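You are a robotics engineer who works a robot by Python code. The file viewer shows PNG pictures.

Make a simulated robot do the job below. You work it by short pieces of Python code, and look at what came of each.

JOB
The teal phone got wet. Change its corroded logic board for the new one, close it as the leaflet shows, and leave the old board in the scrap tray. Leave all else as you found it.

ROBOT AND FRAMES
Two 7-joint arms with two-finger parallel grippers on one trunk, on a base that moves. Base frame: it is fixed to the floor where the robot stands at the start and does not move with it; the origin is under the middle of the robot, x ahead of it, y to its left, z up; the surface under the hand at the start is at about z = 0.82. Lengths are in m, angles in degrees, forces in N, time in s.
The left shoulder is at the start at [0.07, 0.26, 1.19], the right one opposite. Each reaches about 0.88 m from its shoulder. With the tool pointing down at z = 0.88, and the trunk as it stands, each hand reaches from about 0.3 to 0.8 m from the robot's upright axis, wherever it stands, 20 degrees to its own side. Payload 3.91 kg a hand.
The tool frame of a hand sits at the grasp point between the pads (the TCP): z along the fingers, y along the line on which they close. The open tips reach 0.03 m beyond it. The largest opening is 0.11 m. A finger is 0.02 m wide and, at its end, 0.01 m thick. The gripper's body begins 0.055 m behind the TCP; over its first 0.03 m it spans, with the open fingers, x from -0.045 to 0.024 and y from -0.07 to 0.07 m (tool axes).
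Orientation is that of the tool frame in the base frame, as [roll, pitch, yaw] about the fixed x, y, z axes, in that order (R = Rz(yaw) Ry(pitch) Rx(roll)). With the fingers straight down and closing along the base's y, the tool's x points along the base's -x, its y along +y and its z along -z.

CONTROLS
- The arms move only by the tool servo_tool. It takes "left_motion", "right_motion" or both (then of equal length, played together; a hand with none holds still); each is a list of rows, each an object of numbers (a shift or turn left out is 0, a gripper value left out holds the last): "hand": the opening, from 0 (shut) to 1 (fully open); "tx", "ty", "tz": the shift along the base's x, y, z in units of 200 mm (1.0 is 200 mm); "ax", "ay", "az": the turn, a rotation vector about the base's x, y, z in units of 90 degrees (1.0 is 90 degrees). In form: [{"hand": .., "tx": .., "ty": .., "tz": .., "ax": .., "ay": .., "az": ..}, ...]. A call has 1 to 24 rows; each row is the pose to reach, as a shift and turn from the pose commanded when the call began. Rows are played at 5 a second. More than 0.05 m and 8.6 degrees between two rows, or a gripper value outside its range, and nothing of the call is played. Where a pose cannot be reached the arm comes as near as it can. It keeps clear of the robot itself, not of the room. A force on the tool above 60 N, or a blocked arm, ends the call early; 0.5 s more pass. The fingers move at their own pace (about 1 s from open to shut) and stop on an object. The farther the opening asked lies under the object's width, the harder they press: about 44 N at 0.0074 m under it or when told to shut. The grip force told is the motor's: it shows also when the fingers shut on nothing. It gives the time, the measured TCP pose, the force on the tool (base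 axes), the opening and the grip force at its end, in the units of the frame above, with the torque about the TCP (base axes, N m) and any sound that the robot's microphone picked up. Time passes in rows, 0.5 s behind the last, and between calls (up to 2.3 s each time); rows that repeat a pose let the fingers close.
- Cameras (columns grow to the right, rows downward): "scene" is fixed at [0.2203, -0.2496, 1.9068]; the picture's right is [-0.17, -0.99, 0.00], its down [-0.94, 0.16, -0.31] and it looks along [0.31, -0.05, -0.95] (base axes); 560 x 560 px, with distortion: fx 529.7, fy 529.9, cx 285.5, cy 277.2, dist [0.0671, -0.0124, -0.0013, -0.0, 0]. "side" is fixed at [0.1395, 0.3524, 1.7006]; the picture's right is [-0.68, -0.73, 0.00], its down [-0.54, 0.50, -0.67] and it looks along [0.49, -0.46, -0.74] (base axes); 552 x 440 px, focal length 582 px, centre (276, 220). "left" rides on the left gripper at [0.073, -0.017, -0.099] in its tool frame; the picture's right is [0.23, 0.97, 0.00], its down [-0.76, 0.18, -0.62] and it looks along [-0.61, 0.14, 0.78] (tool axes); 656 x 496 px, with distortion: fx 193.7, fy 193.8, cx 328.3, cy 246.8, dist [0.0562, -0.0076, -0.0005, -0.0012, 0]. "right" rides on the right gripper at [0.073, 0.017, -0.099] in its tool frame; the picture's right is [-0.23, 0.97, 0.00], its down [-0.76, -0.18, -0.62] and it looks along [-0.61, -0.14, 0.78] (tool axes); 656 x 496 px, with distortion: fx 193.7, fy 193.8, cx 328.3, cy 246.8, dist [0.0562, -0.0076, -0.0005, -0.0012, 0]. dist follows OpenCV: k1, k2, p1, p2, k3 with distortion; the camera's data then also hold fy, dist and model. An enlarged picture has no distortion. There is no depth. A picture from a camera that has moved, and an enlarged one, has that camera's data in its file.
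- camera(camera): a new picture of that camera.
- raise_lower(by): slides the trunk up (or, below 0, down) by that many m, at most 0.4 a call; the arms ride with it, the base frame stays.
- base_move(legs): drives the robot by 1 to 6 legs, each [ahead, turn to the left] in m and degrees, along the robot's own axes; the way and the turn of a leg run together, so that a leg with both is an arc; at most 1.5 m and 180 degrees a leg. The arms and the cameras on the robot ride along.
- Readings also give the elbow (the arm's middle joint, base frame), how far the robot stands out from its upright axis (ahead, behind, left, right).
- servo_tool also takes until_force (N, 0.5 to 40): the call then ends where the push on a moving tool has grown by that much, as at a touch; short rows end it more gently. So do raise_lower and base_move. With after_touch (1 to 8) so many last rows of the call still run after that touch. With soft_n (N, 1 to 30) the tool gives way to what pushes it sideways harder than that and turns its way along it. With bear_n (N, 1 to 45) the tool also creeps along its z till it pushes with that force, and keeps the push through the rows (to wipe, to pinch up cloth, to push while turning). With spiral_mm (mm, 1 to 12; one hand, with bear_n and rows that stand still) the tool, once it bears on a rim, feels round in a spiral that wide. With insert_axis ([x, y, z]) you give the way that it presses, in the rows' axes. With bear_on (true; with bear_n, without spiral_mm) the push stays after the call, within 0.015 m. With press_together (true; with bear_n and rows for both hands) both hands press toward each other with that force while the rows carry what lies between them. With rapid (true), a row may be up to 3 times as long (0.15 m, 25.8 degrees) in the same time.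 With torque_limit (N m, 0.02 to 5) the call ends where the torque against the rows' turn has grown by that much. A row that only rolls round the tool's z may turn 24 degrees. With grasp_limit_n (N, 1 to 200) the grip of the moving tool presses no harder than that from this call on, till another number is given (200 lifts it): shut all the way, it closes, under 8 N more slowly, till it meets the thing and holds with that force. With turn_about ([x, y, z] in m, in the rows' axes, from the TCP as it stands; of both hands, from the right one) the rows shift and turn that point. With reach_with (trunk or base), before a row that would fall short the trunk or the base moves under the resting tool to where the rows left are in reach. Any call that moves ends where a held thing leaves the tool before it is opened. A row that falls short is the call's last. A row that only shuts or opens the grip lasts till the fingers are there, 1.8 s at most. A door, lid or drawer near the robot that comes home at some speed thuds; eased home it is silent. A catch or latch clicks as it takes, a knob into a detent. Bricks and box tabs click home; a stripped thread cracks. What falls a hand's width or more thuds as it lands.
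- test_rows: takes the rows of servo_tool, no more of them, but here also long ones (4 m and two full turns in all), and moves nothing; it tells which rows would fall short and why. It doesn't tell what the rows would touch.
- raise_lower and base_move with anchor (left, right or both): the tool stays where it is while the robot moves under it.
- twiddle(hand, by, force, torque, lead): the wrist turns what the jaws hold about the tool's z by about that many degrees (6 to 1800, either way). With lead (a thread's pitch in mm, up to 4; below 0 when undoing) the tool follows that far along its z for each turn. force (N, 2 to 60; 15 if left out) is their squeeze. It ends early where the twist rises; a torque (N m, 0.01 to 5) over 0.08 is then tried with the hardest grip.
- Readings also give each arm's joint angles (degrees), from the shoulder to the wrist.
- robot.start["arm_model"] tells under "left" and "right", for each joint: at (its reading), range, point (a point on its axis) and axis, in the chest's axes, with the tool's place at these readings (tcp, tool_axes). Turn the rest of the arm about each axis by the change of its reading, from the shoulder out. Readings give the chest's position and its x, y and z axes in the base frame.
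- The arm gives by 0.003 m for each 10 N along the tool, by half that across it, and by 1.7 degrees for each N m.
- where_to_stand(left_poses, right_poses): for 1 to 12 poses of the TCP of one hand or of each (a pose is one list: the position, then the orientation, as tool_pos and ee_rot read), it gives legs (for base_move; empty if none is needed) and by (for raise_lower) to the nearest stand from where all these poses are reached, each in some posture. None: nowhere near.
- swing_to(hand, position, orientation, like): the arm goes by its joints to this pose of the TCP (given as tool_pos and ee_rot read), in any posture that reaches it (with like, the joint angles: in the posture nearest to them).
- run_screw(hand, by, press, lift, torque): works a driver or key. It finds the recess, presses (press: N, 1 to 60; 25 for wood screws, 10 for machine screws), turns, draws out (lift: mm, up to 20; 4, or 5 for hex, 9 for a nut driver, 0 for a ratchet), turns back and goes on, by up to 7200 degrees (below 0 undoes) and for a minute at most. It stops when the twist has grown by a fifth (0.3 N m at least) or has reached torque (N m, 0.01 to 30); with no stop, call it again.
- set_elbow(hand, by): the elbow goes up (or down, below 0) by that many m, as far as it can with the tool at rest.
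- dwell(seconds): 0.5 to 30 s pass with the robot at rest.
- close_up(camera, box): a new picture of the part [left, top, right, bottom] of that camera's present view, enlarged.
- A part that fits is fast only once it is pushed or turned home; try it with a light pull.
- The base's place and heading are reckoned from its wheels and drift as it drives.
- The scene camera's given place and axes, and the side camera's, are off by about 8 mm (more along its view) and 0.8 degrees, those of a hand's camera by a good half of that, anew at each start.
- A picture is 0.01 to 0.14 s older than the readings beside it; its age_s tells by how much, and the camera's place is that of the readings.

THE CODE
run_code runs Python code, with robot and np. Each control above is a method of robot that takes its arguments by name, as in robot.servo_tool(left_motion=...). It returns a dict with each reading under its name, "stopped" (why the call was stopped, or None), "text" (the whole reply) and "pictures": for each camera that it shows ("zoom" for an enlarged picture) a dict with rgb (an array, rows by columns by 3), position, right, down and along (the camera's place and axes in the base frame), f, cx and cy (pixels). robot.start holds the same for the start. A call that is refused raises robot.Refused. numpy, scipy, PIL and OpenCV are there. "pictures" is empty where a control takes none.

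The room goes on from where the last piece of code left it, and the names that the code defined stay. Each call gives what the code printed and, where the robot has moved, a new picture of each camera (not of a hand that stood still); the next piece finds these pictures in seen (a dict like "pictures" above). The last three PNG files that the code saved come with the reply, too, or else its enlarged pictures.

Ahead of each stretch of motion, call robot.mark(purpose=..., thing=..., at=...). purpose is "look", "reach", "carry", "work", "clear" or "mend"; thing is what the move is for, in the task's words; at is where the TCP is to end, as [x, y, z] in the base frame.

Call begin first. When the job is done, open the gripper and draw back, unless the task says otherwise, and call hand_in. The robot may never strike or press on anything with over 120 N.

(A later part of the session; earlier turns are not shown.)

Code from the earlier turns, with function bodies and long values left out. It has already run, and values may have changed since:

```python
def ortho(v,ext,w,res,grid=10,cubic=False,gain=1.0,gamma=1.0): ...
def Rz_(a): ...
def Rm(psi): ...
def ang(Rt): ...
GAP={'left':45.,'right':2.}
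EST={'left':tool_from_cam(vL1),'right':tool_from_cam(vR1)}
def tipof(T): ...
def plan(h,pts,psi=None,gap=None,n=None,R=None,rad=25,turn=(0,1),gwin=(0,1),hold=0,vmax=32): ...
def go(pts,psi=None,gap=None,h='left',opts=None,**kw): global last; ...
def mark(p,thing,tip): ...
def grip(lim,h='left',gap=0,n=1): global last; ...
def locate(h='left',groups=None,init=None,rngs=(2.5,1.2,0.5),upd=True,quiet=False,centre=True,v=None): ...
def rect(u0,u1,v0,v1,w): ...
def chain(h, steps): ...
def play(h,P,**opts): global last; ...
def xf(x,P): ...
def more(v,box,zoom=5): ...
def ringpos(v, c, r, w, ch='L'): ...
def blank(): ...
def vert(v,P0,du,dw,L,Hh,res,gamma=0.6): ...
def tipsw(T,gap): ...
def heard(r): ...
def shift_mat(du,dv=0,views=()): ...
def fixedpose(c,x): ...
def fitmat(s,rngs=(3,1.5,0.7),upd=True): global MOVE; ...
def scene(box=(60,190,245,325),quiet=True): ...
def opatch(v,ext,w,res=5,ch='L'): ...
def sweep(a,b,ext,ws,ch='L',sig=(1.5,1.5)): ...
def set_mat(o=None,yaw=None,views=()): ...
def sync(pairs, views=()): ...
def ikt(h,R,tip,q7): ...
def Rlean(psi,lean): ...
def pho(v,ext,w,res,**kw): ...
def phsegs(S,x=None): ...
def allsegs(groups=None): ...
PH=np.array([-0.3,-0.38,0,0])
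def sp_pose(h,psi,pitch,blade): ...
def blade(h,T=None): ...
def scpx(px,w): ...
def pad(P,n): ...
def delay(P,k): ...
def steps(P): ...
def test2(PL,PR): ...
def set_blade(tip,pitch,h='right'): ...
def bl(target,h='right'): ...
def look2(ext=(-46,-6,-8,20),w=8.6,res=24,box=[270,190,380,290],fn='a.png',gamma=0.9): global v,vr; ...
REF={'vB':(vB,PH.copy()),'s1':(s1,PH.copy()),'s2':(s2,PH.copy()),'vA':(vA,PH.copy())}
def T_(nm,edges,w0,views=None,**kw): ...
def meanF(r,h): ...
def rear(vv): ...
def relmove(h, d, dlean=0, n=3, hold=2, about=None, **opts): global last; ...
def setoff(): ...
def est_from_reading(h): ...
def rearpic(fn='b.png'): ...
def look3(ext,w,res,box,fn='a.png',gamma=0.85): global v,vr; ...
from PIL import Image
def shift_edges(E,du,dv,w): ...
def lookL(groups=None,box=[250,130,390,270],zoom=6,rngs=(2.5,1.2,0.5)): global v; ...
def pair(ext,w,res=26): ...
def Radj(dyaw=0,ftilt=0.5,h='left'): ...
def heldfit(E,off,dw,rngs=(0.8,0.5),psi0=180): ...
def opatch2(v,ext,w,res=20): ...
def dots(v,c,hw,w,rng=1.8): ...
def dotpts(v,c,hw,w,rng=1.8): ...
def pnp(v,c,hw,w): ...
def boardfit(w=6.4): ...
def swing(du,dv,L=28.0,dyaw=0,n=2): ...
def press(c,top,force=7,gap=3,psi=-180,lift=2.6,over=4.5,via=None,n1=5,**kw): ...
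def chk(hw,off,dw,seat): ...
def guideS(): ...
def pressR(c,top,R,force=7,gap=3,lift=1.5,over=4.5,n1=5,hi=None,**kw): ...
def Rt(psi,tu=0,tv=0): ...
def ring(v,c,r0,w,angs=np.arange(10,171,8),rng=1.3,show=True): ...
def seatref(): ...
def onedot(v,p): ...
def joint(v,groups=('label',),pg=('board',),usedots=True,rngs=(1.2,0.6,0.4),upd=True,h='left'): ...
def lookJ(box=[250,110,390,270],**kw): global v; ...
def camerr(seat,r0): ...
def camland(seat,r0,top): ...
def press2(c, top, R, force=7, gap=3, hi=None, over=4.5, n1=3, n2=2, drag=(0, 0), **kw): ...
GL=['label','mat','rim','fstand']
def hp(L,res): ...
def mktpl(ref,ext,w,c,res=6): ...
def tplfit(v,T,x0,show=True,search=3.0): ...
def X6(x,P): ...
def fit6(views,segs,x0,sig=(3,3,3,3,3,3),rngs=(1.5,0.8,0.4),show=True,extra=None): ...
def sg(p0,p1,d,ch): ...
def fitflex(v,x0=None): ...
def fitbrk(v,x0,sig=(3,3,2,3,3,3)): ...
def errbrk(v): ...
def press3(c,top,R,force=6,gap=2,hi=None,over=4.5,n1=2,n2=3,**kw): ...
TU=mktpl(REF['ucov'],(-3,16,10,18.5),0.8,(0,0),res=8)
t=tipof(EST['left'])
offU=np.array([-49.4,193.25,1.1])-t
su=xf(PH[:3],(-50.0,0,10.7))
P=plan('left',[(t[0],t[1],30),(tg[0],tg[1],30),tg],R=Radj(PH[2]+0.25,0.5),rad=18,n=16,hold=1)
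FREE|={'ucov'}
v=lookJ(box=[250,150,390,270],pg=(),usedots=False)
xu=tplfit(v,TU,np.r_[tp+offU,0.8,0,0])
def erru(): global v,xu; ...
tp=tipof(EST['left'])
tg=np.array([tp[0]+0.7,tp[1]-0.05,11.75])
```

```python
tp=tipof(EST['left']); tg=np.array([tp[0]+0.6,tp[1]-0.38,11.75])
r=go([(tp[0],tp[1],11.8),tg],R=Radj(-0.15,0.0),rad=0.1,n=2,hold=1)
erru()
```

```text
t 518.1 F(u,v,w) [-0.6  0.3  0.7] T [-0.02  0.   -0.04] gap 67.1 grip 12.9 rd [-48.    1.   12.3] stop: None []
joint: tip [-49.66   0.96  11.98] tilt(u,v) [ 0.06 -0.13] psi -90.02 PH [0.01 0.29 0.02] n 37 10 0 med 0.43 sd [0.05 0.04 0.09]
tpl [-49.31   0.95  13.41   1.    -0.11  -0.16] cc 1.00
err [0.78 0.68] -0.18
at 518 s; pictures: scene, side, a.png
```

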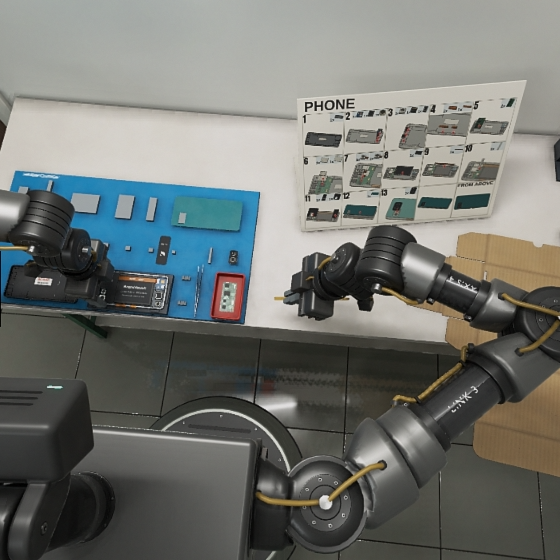

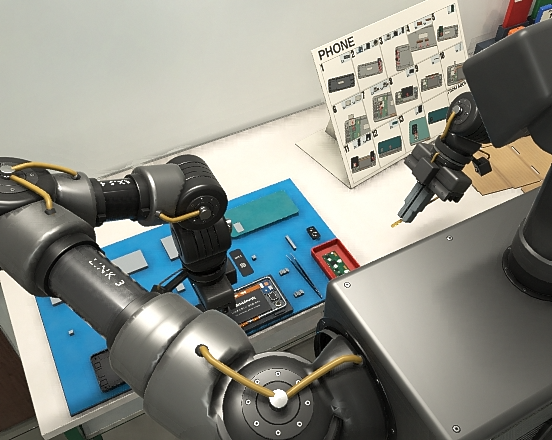

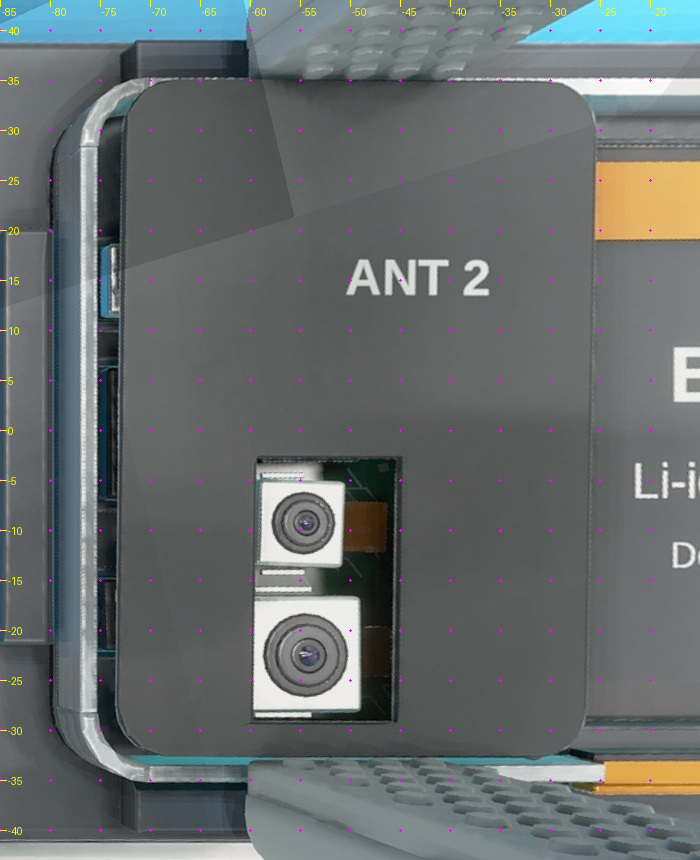

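```python
tp=tipof(EST['left']); tg=np.array([tp[0]-0.5,tp[1]-0.62,11.7])
r=go([tg],R=EST['left'][0],n=2,hold=1)
erru()
```

```text
t 518.8 F(u,v,w) [-0.5 -0.2  0. ] T [0.   0.   0.01] gap 67.1 grip 13.5 rd [-50.4   0.3  12.4] stop: None []
joint: tip [-50.52  -0.03  11.91] tilt(u,v) [ 0.07 -0.17] psi -90.02 PH [0.01 0.28 0.04] n 38 10 0 med 0.39 sd [0.05 0.04 0.09]
tpl [-50.19  -0.04  13.36   1.05  -0.13  -0.17] cc 1.00
err [-0.09 -0.29] -0.21
at 519 s; pictures: scene, side, a.png
```

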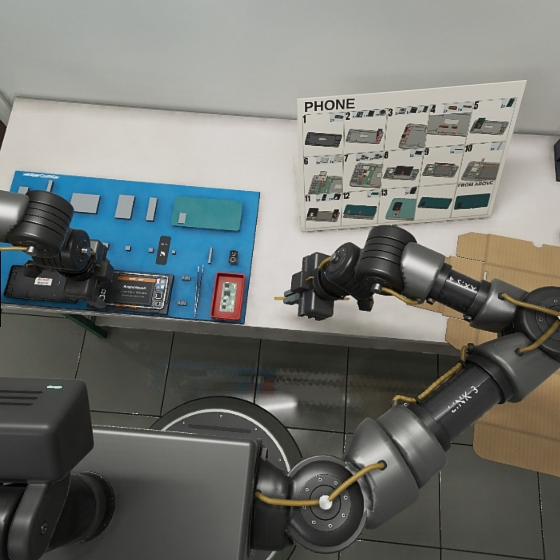

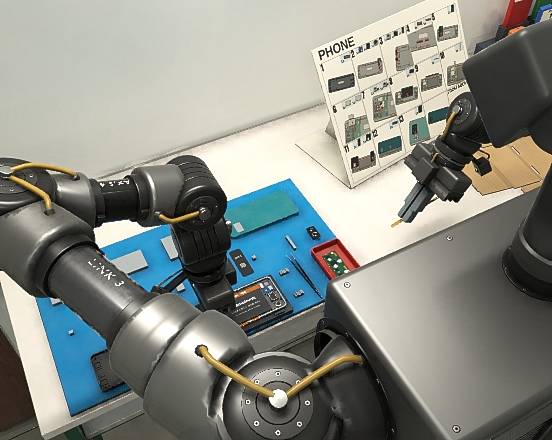

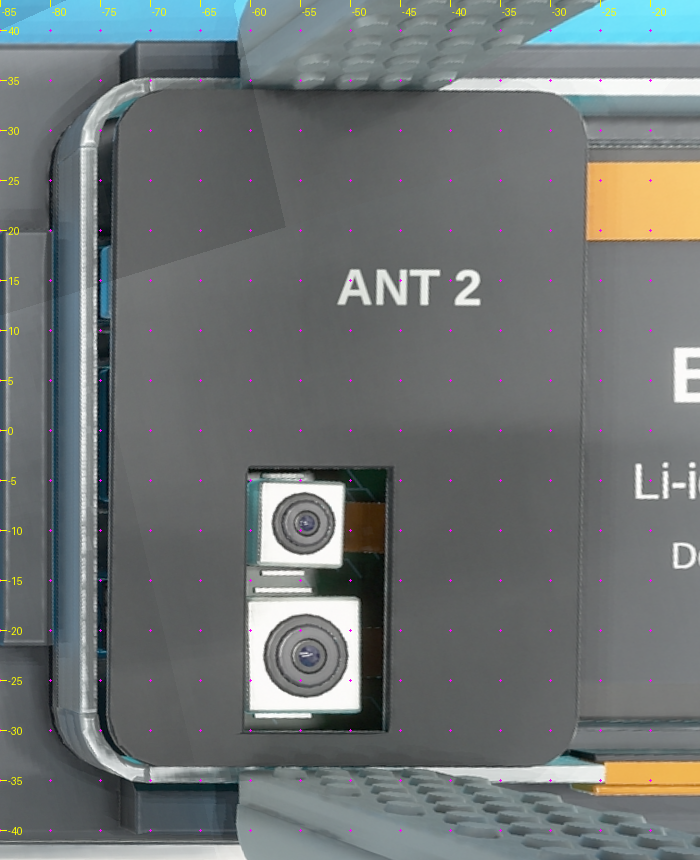

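```python
mark('clear','upper inner cover',tipof(EST['left']))
r=grip(12,'left',gap=72); print(heard(r))
v=lookJ(box=[250,150,390,270],pg=(),usedots=False)
xu=tplfit(v,TU,[-50.1,0.2,10.8,0,0,0]); print('err',np.round(xu[:2]-xf(PH[:3],(-50.1,0,0))[:2],2),round(xu[5]-PH[2],2))
ortho(v,(-85,-15,-43,43),10.7,10,gamma=0.7,grid=5).save('a.png')
```

```text
t 519.4 F(u,v,w) [0.  0.7 0.2] T [ 0.01 -0.01  0.  ] gap 72.0 grip 0.0 rd [-50.4   0.4  12.2] stop: None []
[]
joint: tip [-50.48   0.2   11.67] tilt(u,v) [ 0.08 -0.17] psi -90.02 PH [-0.01  0.28  0.14] n 38 14 0 med 0.54 sd [0.05 0.05 0.09]
tpl [-50.51   0.67  10.54   1.47   0.79   0.76] cc 1.00
err [-0.39  0.5 ] 0.63
at 519 s; pictures: scene, left, side, a.png
```

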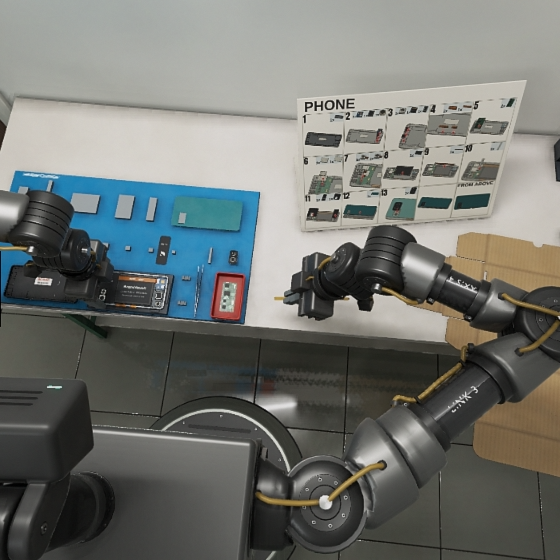

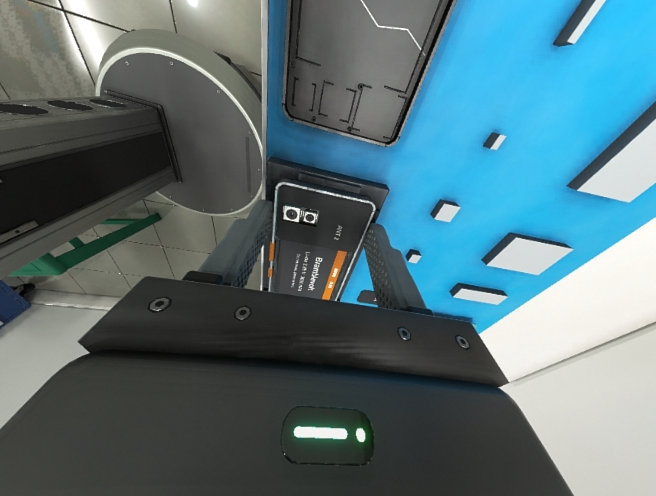

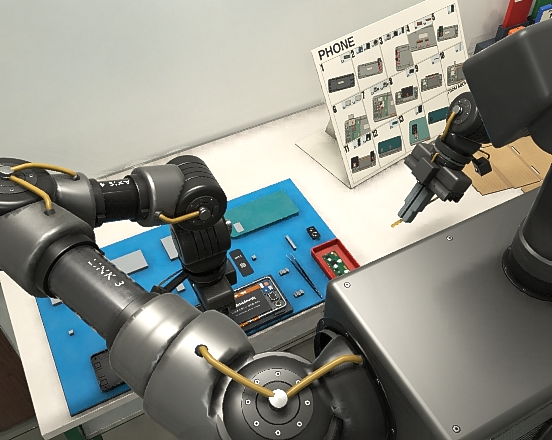

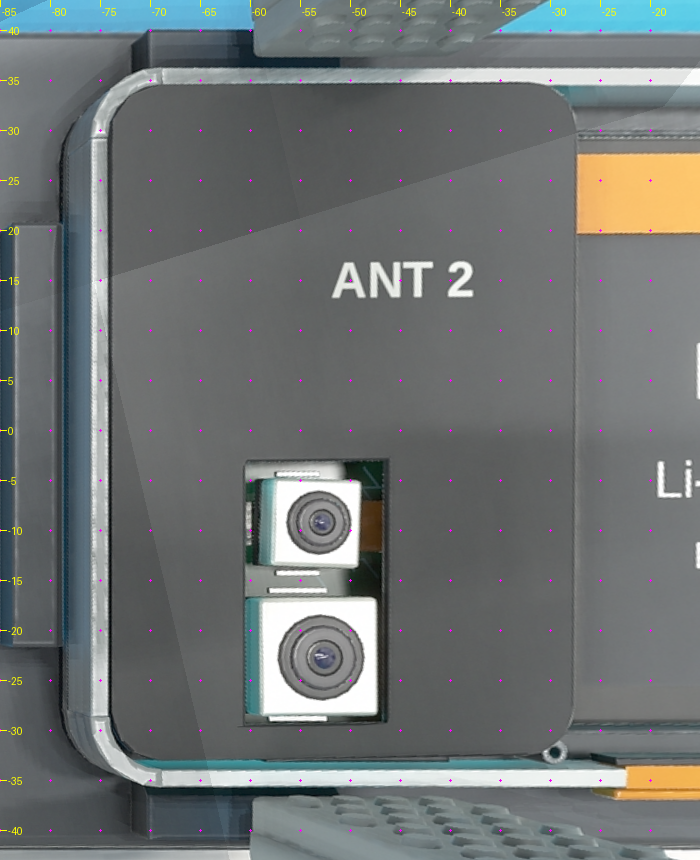

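```python
a=ortho(v,(-80,-22,24,40),10.8,20,gamma=0.7,grid=5,cubic=True); b=ortho(v,(-80,-22,-40,-24),10.8,20,gamma=0.7,grid=5,cubic=True)
I=Image.new('RGB',(a.width,a.height+b.height+6)); I.paste(a,(0,0)); I.paste(b,(0,a.height+6)); I.save('a.png')
s=scene(); ortho(s,(-85,-15,-45,45),10.7,9,gamma=0.6).save('b.png')
for k in ('vA','s1','s2'): print(k,REF[k][1] if isinstance(REF[k],tuple) else type(REF[k]))
```

```text
vA [ 0.2689 -0.3146  0.1149  0.    ]
s1 [ 0.2689 -0.3146  0.1149  0.    ]
s2 [ 0.2689 -0.3146  0.1149  0.    ]
at 519 s; pictures: a.png, b.png
```

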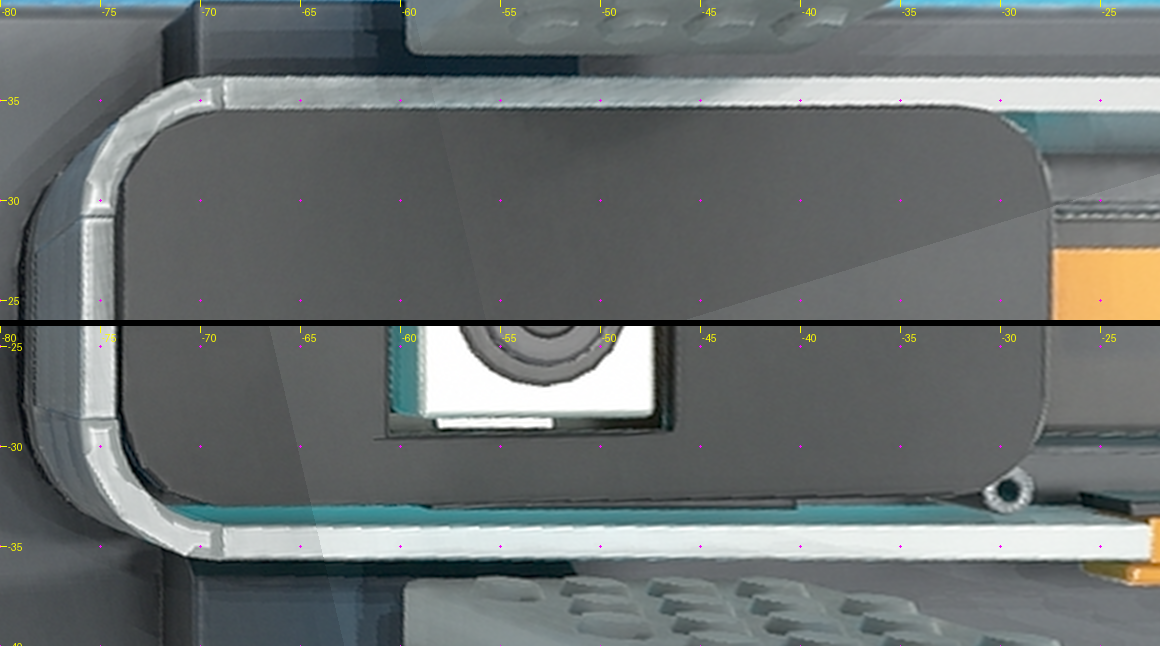

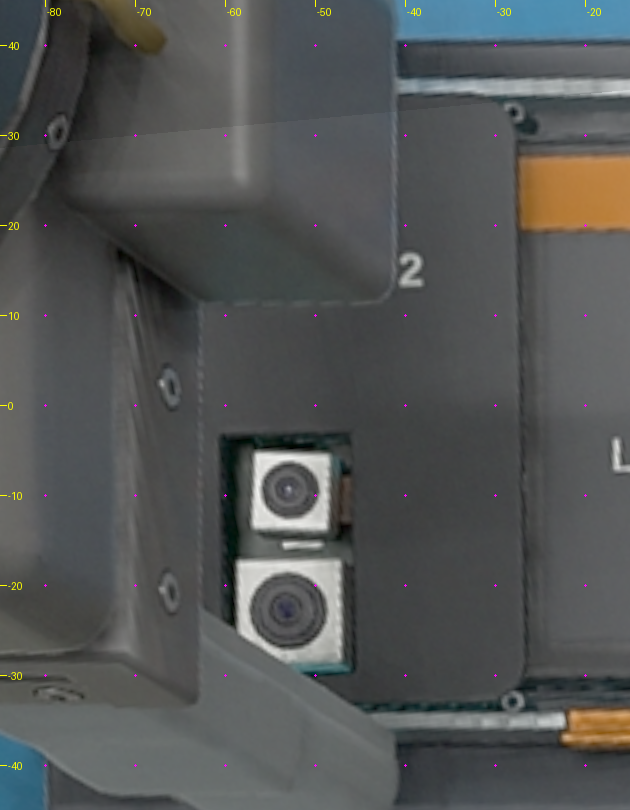

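```python
mark('work','upper inner cover',[-56,11,10.7])
t=tipof(EST['left']); c=(-56,11); hi=14.2
P=chain('left',[dict(pts=[(t[0],t[1],hi)],n=2),dict(pts=[(c[0],c[1],hi)],R=Rm(-90),gap=4,n=6,gwin=(0,0.4)),dict(pts=[(c[0],c[1],11.9),(c[0],c[1]-0.8,6.8)],rad=0.3,n=4,gap=4)])
r=play('left',P,until_force=6,grasp_limit_n=200); print(heard(r))
EST['left']=(P[1][0],np.array([c[0],c[1],11.3])-30*P[1][0][:,2])
v=lookJ(box=[250,150,390,270],pg=(),usedots=False)
ortho(v,(-85,-15,-43,43),10.7,10,gamma=0.7,grid=5).save('a.png')
```

```text
t 523.0 F(u,v,w) [ 0.3 -0.3  1.1] T [0.02 0.02 0.  ] gap 4.8 grip 0.0 rd [-55.   10.3  11.3] stop: stopped in row 12 (left hand): the force on the tool changed by as much as was asked; the commanded pose now lies on the row's line, as far along as the tool got ['heard: snap', "stopped in row 12 (left hand): the force on the tool changed by as much as was asked; the commanded pose now lies on the row's line, as far along as the tool got"]
['heard: snap']
joint: tip [-55.34  10.31  10.81] tilt(u,v) [ 0.11 -0.15] psi -90.06 PH [-0.04  0.33 -0.  ] n 47 12 0 med 0.44 sd [0.04 0.03 0.06]
at 523 s; pictures: scene, left, side, a.png
```

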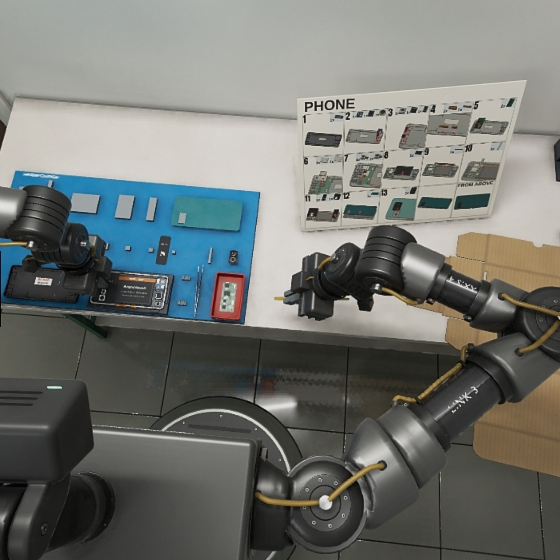

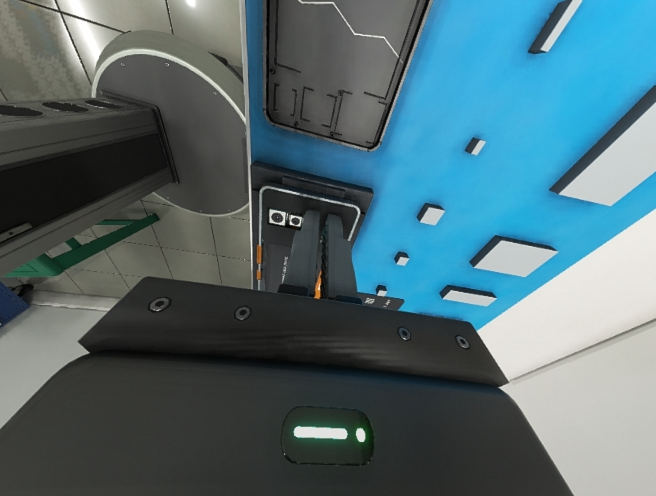

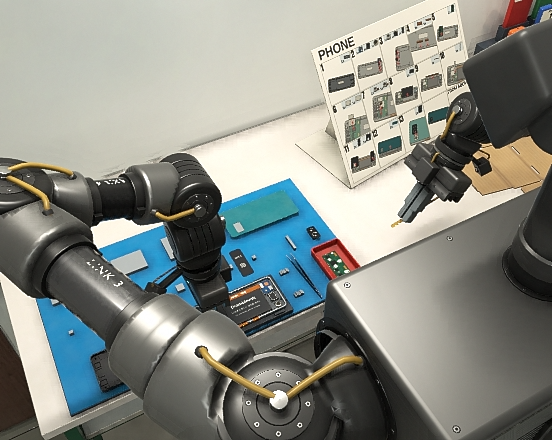

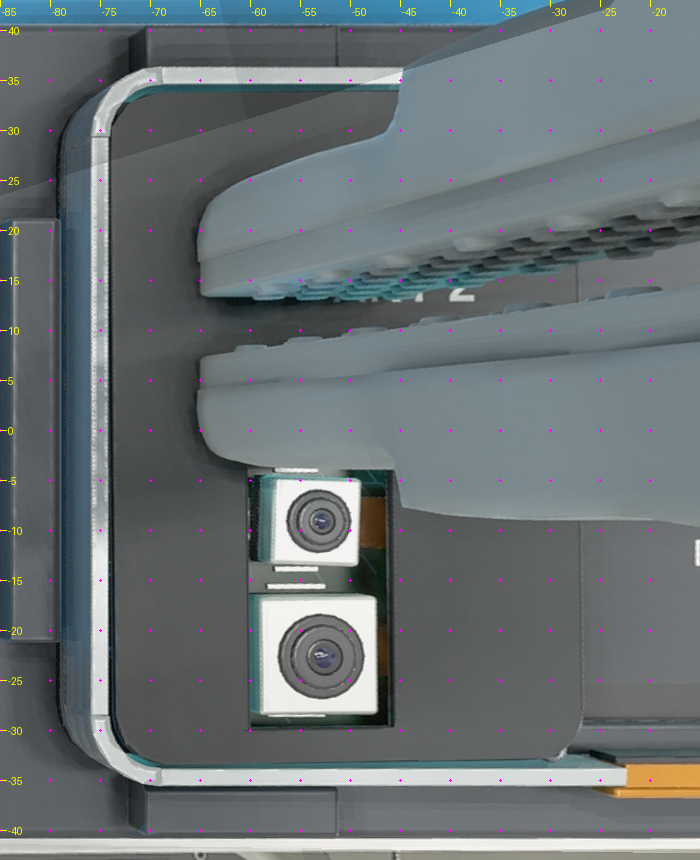

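```python
t=tipof(EST['left']); tg=np.array([50.1,100.7,-2.0])
mark('reach','lower inner cover',[50.1,100.7,-7.6])
P=chain('left',[dict(pts=[(t[0],t[1],30),(tg[0],tg[1],30),tg],R=Rm(-90),gap=75,rad=16,n=15,hold=1,gwin=(0.1,0.55))]); print(steps(P))
r=play('left',P)
v=locate('left',GL); v=more(v,[260,170,390,260],6)
ortho(v,(25,80,58,143),-7.2,10,gamma=0.7,grid=5).save('a.png')
s=scene(); ortho(s,(-85,85,-45,45),10.7,7,gamma=0.7).save('b.png')
```

```text
(16, np.float64(17.0), np.float64(0.02))
t 526.5 F(u,v,w) [-1.1 -0.1 -0.6] T [-0.    0.01 -0.01] gap 74.6 grip 0.1 rd [ 49.7 100.4  -2.4] stop: None []
left seen: tip [49.41 99.26 -3.  ] tilt(u,v) [-0.08  0.21] psi -90.04 | off est [-0.69 -1.44 -1.  ] | n 45 med 0.032 bad 0 sd 0.03 | rd [ 49.7 100.4  -2.4]
at 527 s; pictures: scene, left, side, a.png, b.png
```

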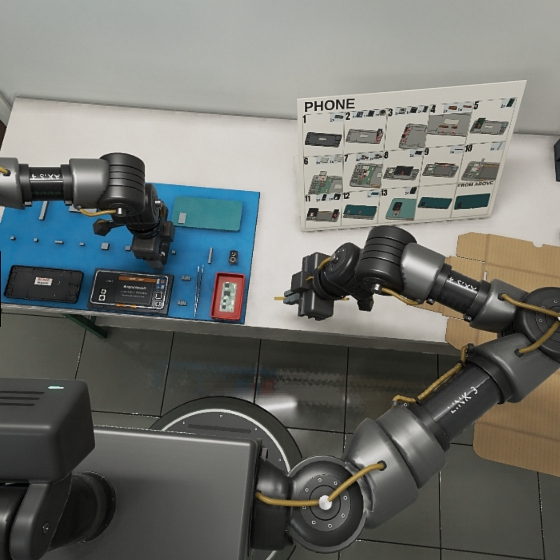

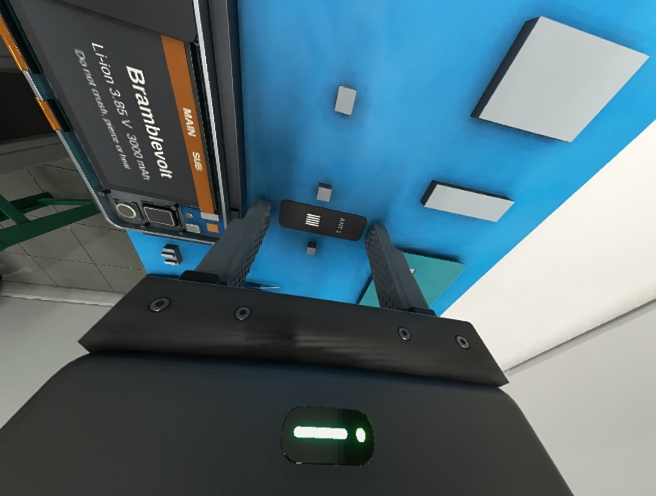

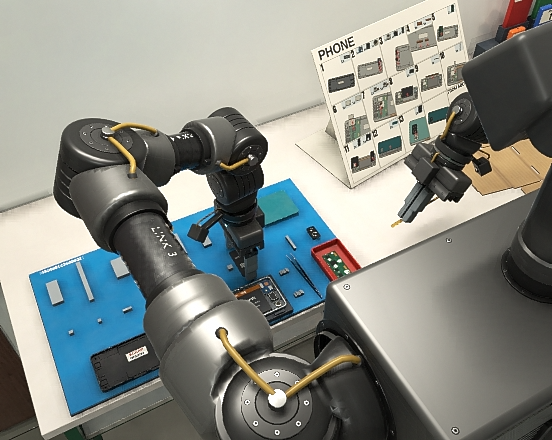

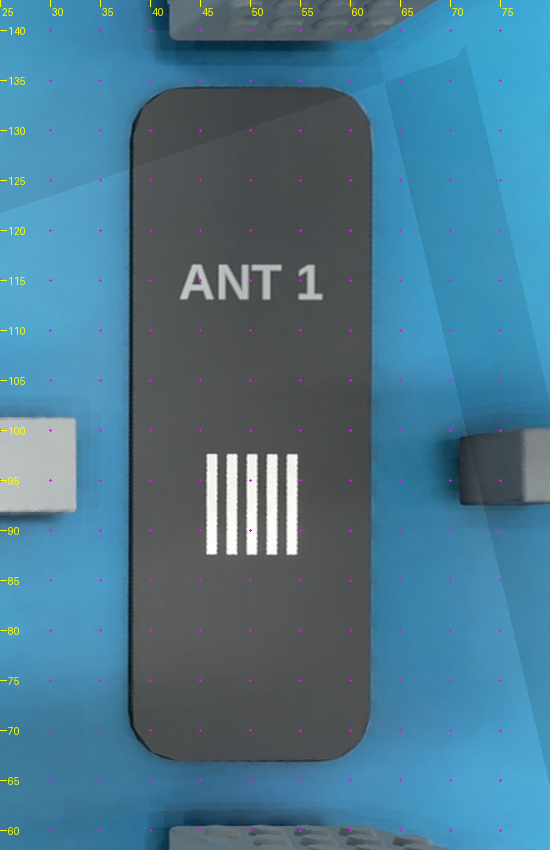

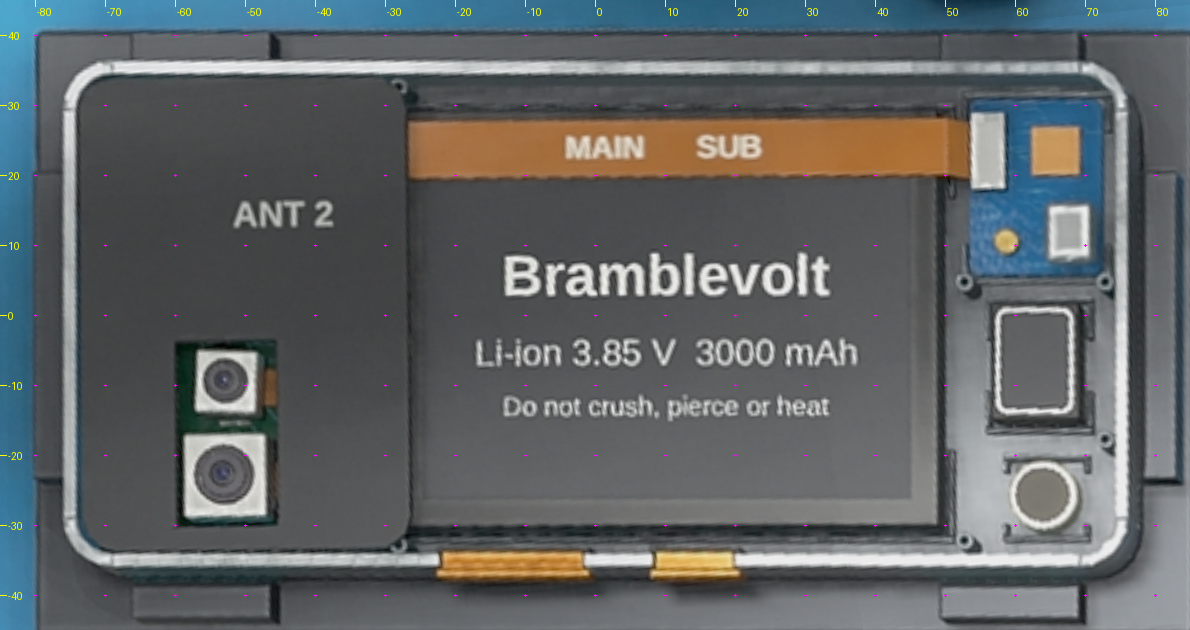

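```python
LC=[sg((-5,s*33.7,0),(5,s*33.7,0),(0,s,0),'B') for s in (1,-1)]+[sg((12,a,0),(12,a+12,0),(1,0,0),'B') for a in (-26,-12,2,14)]
g0=GAP['left']; GAP['left']=110
xl=fit6([v],LC,[50.1,100.7,-7.2,0,0,0],sig=(3,3,0.01,0.01,0.01,3)); GAP['left']=g0
REF['lcov']=(v,np.array([xl[0],xl[1],xl[5]]))
TLc=mktpl(REF['lcov'],(-9,9,-15,18.5),-7.2,(0,0),res=8)
tg=np.array([xl[0],xl[1],-7.67])
P=plan('left',[(tg[0],tg[1],-5.5),(tg[0],tg[1],-10.0)],R=Radj(xl[5]-(ang(EST['left'][0])[2]+90),0.6),gap=72,rad=1.5,n=6,gwin=(0,0.3),turn=(0,0.5))
r=play('left',P,until_force=2.5)
EST['left']=(P[1][0],tg-30*P[1][0][:,2])
v=locate('left',GL); ortho(v,(25,80,58,143),-7.2,6,gamma=0.7,grid=5).save('a.png')
```

```text
fit6 [ 50.16 100.55  -7.2    0.     0.    -0.19] sd [0.04 0.08 0.01 0.01 0.01 0.14] n 6 / 6 res []
t 528.2 F(u,v,w) [-1.4  0.3  0.3] T [ 0.03 -0.01 -0.01] gap 72.7 grip 0.1 rd [ 51.6 102.3  -8. ] stop: stopped in row 6 (left hand): the force on the tool changed by as much as was asked; the commanded pose now lies on the row's line, as far along as the tool got ["stopped in row 6 (left hand): the force on the tool changed by as much as was asked; the commanded pose now lies on the row's line, as far along as the tool got"]
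left seen: tip [ 50.17 102.02  -7.28] tilt(u,v) [-0.06  0.21] psi -90.03 | off est [0.01 1.47 0.39] | n 45 med 0.031 bad 0 sd 0.03 | rd [ 51.6 102.3  -8. ]
at 528 s; pictures: scene, left, side, a.png
```

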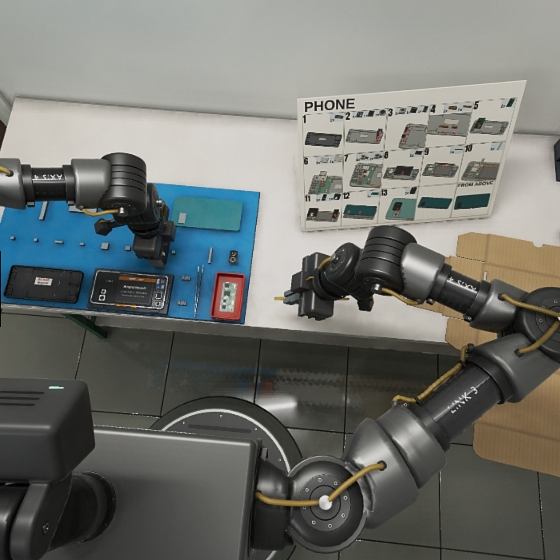

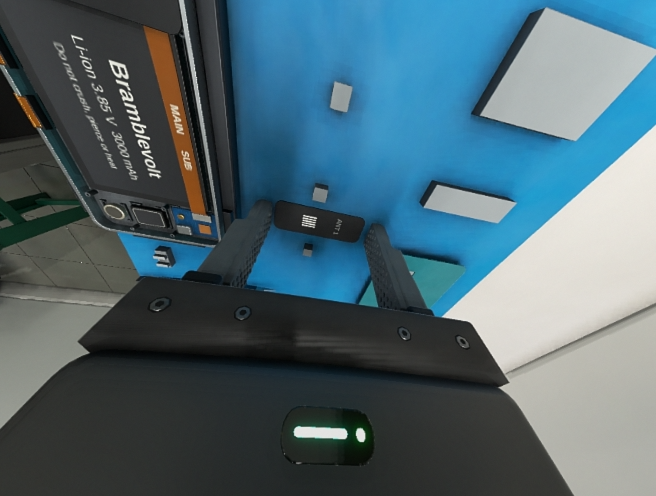

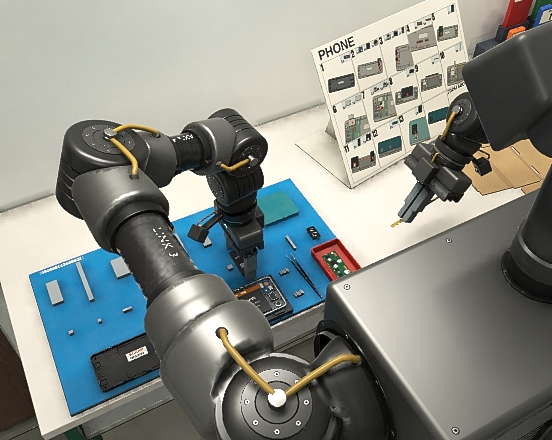

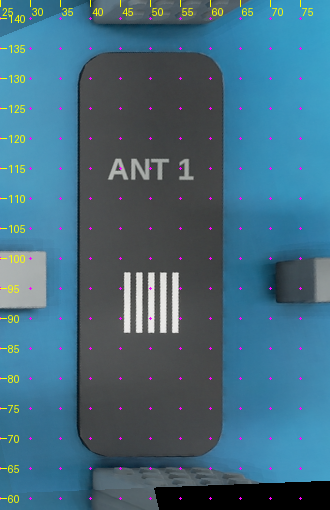

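```python
tp=tipof(EST['left']); tg=np.array([tp[0],tp[1]-1.1,-8.25])
rows,T=plan('left',[(tg[0],tg[1],tp[2]),tg],R=EST['left'][0],rad=0.2,n=2,hold=1)
rows.append(dict(rows[-1],hand=0.0))
r=play('left',(rows,T),grasp_limit_n=12)
v=locate('left',GL); v=more(v,[260,180,390,250],6)
xl=tplfit(v,TLc,[50.16,100.9,-7.2,0,0,0])
ortho(v,(25,80,58,143),-7.2,8,gamma=0.7,grid=5).save('a.png')
```

```text
t 529.7 F(u,v,w) [-0.4  0.1  3.3] T [-0.02 -0.01  0.  ] gap 66.8 grip 11.7 rd [ 50.6 101.7  -7.2] stop: None []
left seen: tip [ 50.59 101.39  -7.34] tilt(u,v) [0.02 0.14] psi -89.99 | off est [0.42 0.47 0.91] | n 45 med 0.035 bad 0 sd 0.03 | rd [ 50.6 101.7  -7.2]
tpl [ 50.13 101.39  -5.05  -0.15  -1.03   0.22] cc 1.00
at 530 s; pictures: scene, left, side, a.png
```

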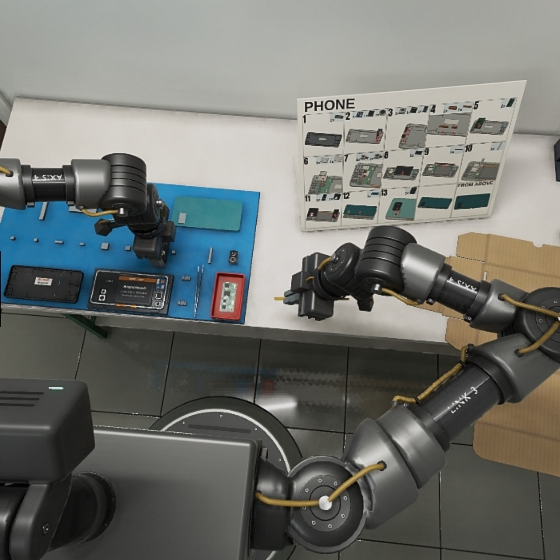

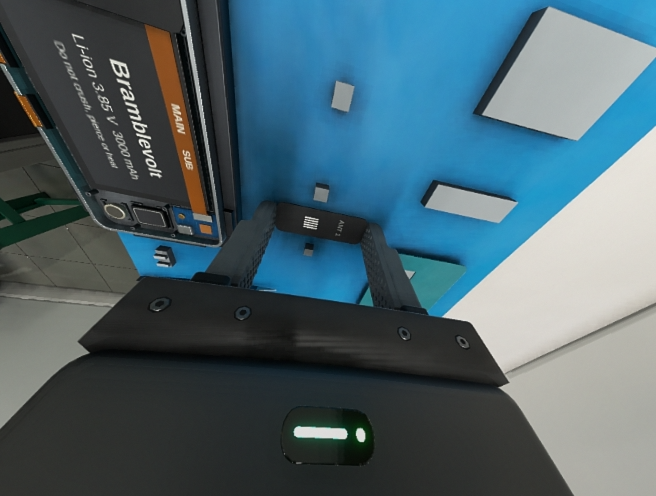

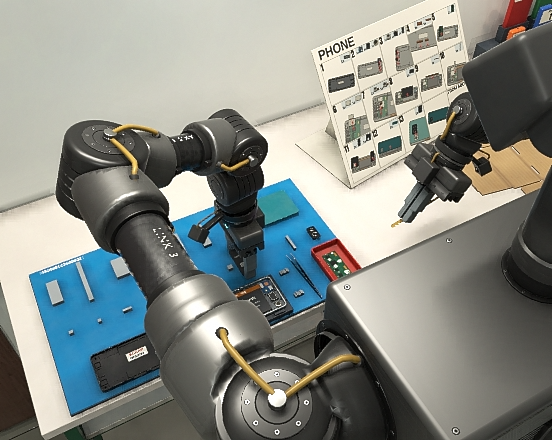

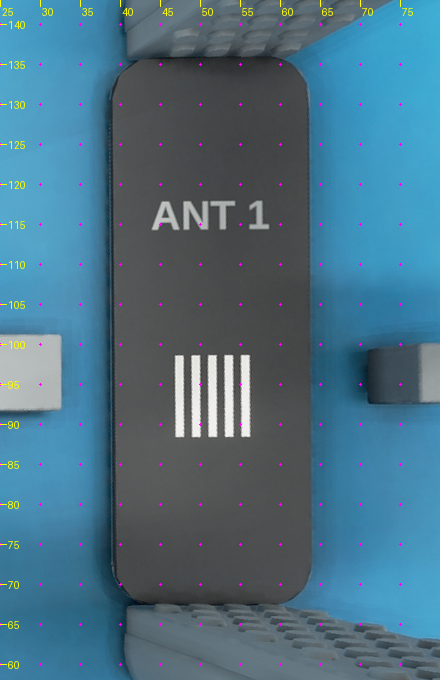

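```python
t=tipof(EST['left']); offL=xl[:3]-t; print(offL)
EST['left']=(EST['left'][0],EST['left'][1]-[0,0,0.9]); t=tipof(EST['left'])
sl=xf(PH[:3],(61.4,0,10.7)); tg=np.array([sl[0]-offL[0],sl[1]-offL[1],14.5])
mark('carry','lower inner cover',[tg[0],tg[1],11.5])
P=plan('left',[(t[0],t[1],28),(tg[0],tg[1],28),tg],R=Radj(PH[2]-0.1,0.5),rad=15,n=14,hold=1); print(steps(P))
r=play('left',P)
def errl():
    global v,xl
    v=lookJ(box=[250,150,390,270],pg=(),usedots=False)
    tp=tipof(EST['left']); xl=tplfit(v,TLc,np.r_[tp+offL,0,-1,0]); e=np.r_[xl[:2]-xf(PH[:3],(61.5,0,0))[:2],xl[5]-PH[2]]; print('err',np.round(e,2))
    ortho(v,(35,90,-43,43),xl[2],10,gamma=0.7,grid=5).save('a.png'); return e
e=errl()
```

```text
[-0.4597  0.0012  2.2924]
(15, np.float64(14.4), np.float64(0.01))
t 532.8 F(u,v,w) [-0.9 -0.8 -0.4] T [-0.02  0.   -0.02] gap 66.8 grip 12.0 rd [61.3 -1.4 15.1] stop: None []
joint: tip [61.13 -0.39 14.99] tilt(u,v) [-0.01  0.21] psi -89.97 PH [-0.17  0.35 -0.1 ] n 24 10 0 med 0.48 sd [0.06 0.06 0.1 ]
tpl [60.67 -0.4  17.28 -0.2  -0.95  0.22] cc 1.00
err [-0.66 -0.64  0.33]
at 533 s; pictures: scene, left, side, a.png
```

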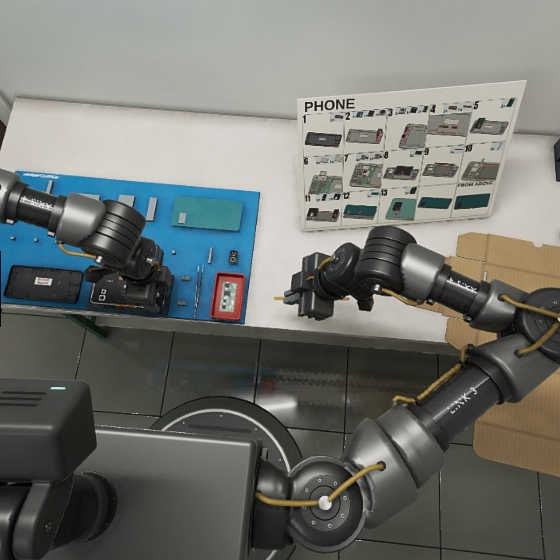

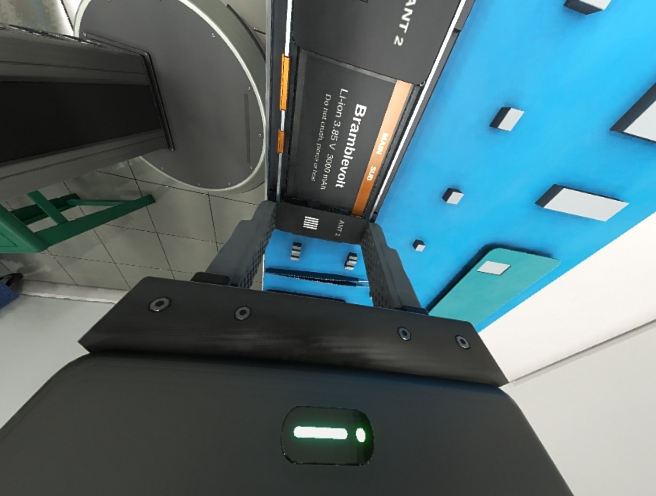

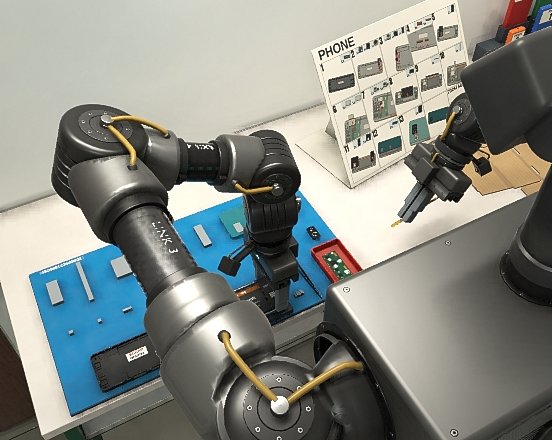

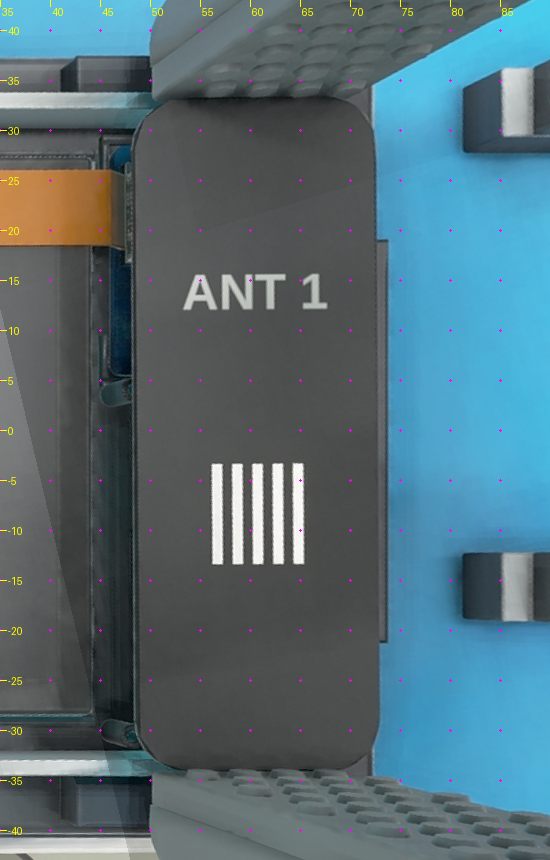

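```python
tp=tipof(EST['left']); tg=np.array([tp[0]+0.45,tp[1]+0.62,11.6])
r=go([(tg[0],tg[1],13.2),tg],R=Radj(-0.25,0.5),rad=1,n=4,hold=2)
e=errl()
```

```text
t 534.1 F(u,v,w) [-0.  -0.3 -0.7] T [ 0.   -0.05 -0.01] gap 66.8 grip 11.1 rd [62.9  0.8 12.6] stop: None []
joint: tip [61.78  0.48 11.73] tilt(u,v) [ 0.03 -0.36] psi -90.46 PH [-0.27  0.35 -0.17] n 23 8 0 med 0.37 sd [0.06 0.06 0.1 ]
tpl [61.3   0.47 14.01 -0.17 -1.52 -0.26] cc 1.00
err [ 0.08  0.3  -0.1 ]
at 534 s; pictures: scene, left, side, a.png
```

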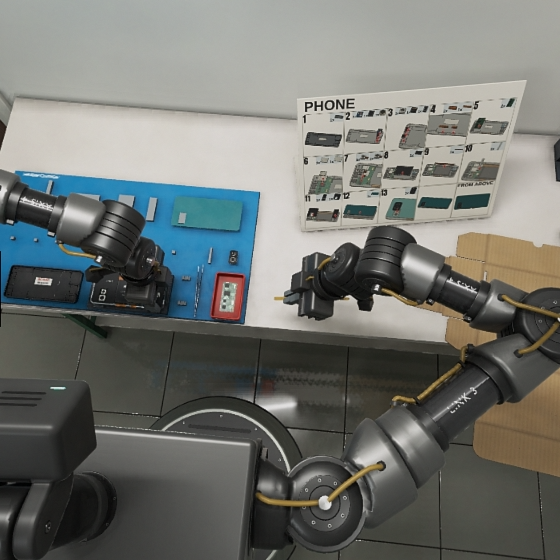

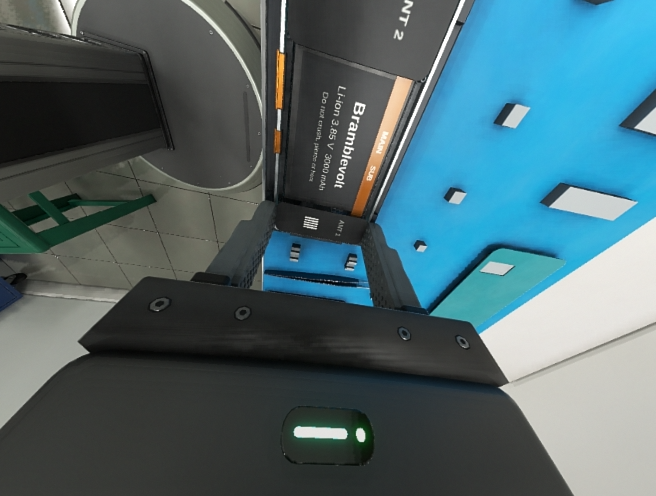

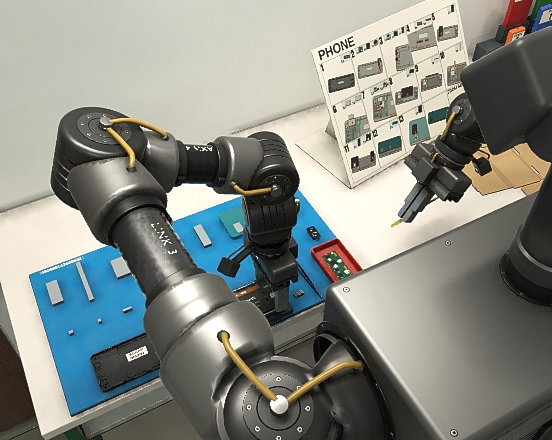

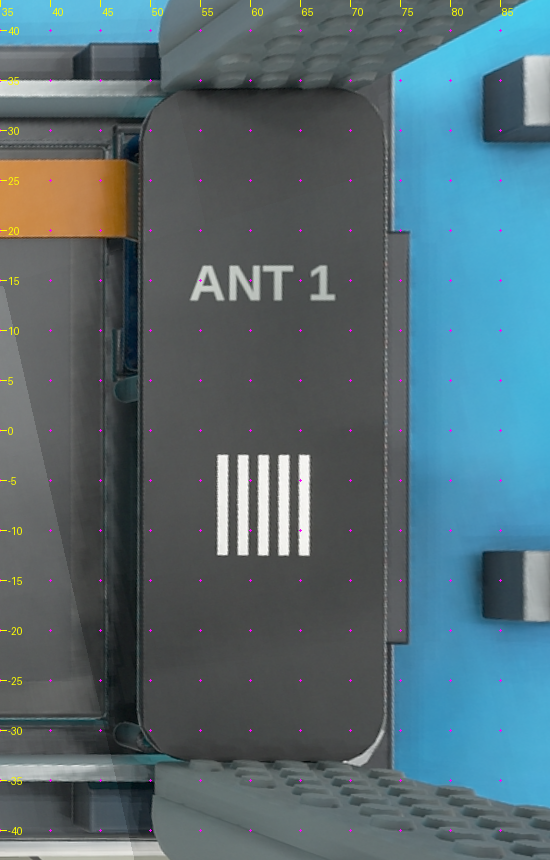

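```python
mark('clear','lower inner cover',tipof(EST['left']))
r=grip(12,'left',gap=71.5); print(heard(r))
v=lookJ(box=[250,150,390,270],pg=(),usedots=False)
xl=tplfit(v,TLc,[61.4,0.4,10.8,0,0,0]); print('err',np.round(xl[:2]-xf(PH[:3],(61.5,0,0))[:2],2),round(xl[5]-PH[2],2))
ortho(v,(35,90,-43,43),10.7,10,gamma=0.7,grid=5).save('a.png')
```

```text
t 534.7 F(u,v,w) [-0.8  0.1 -0.3] T [-0.01  0.02  0.02] gap 71.4 grip 0.1 rd [63.   0.9 12.6] stop: None []
[]
joint: tip [61.97  0.7  11.69] tilt(u,v) [ 0.03 -0.36] psi -90.45 PH [ 0.12  0.34 -0.01] n 23 15 0 med 0.57 sd [0.06 0.06 0.1 ]
tpl [61.5   0.68 10.24 -0.01 -0.03 -0.19] cc 1.00
err [-0.12  0.35] -0.18
at 535 s; pictures: scene, left, side, a.png
```

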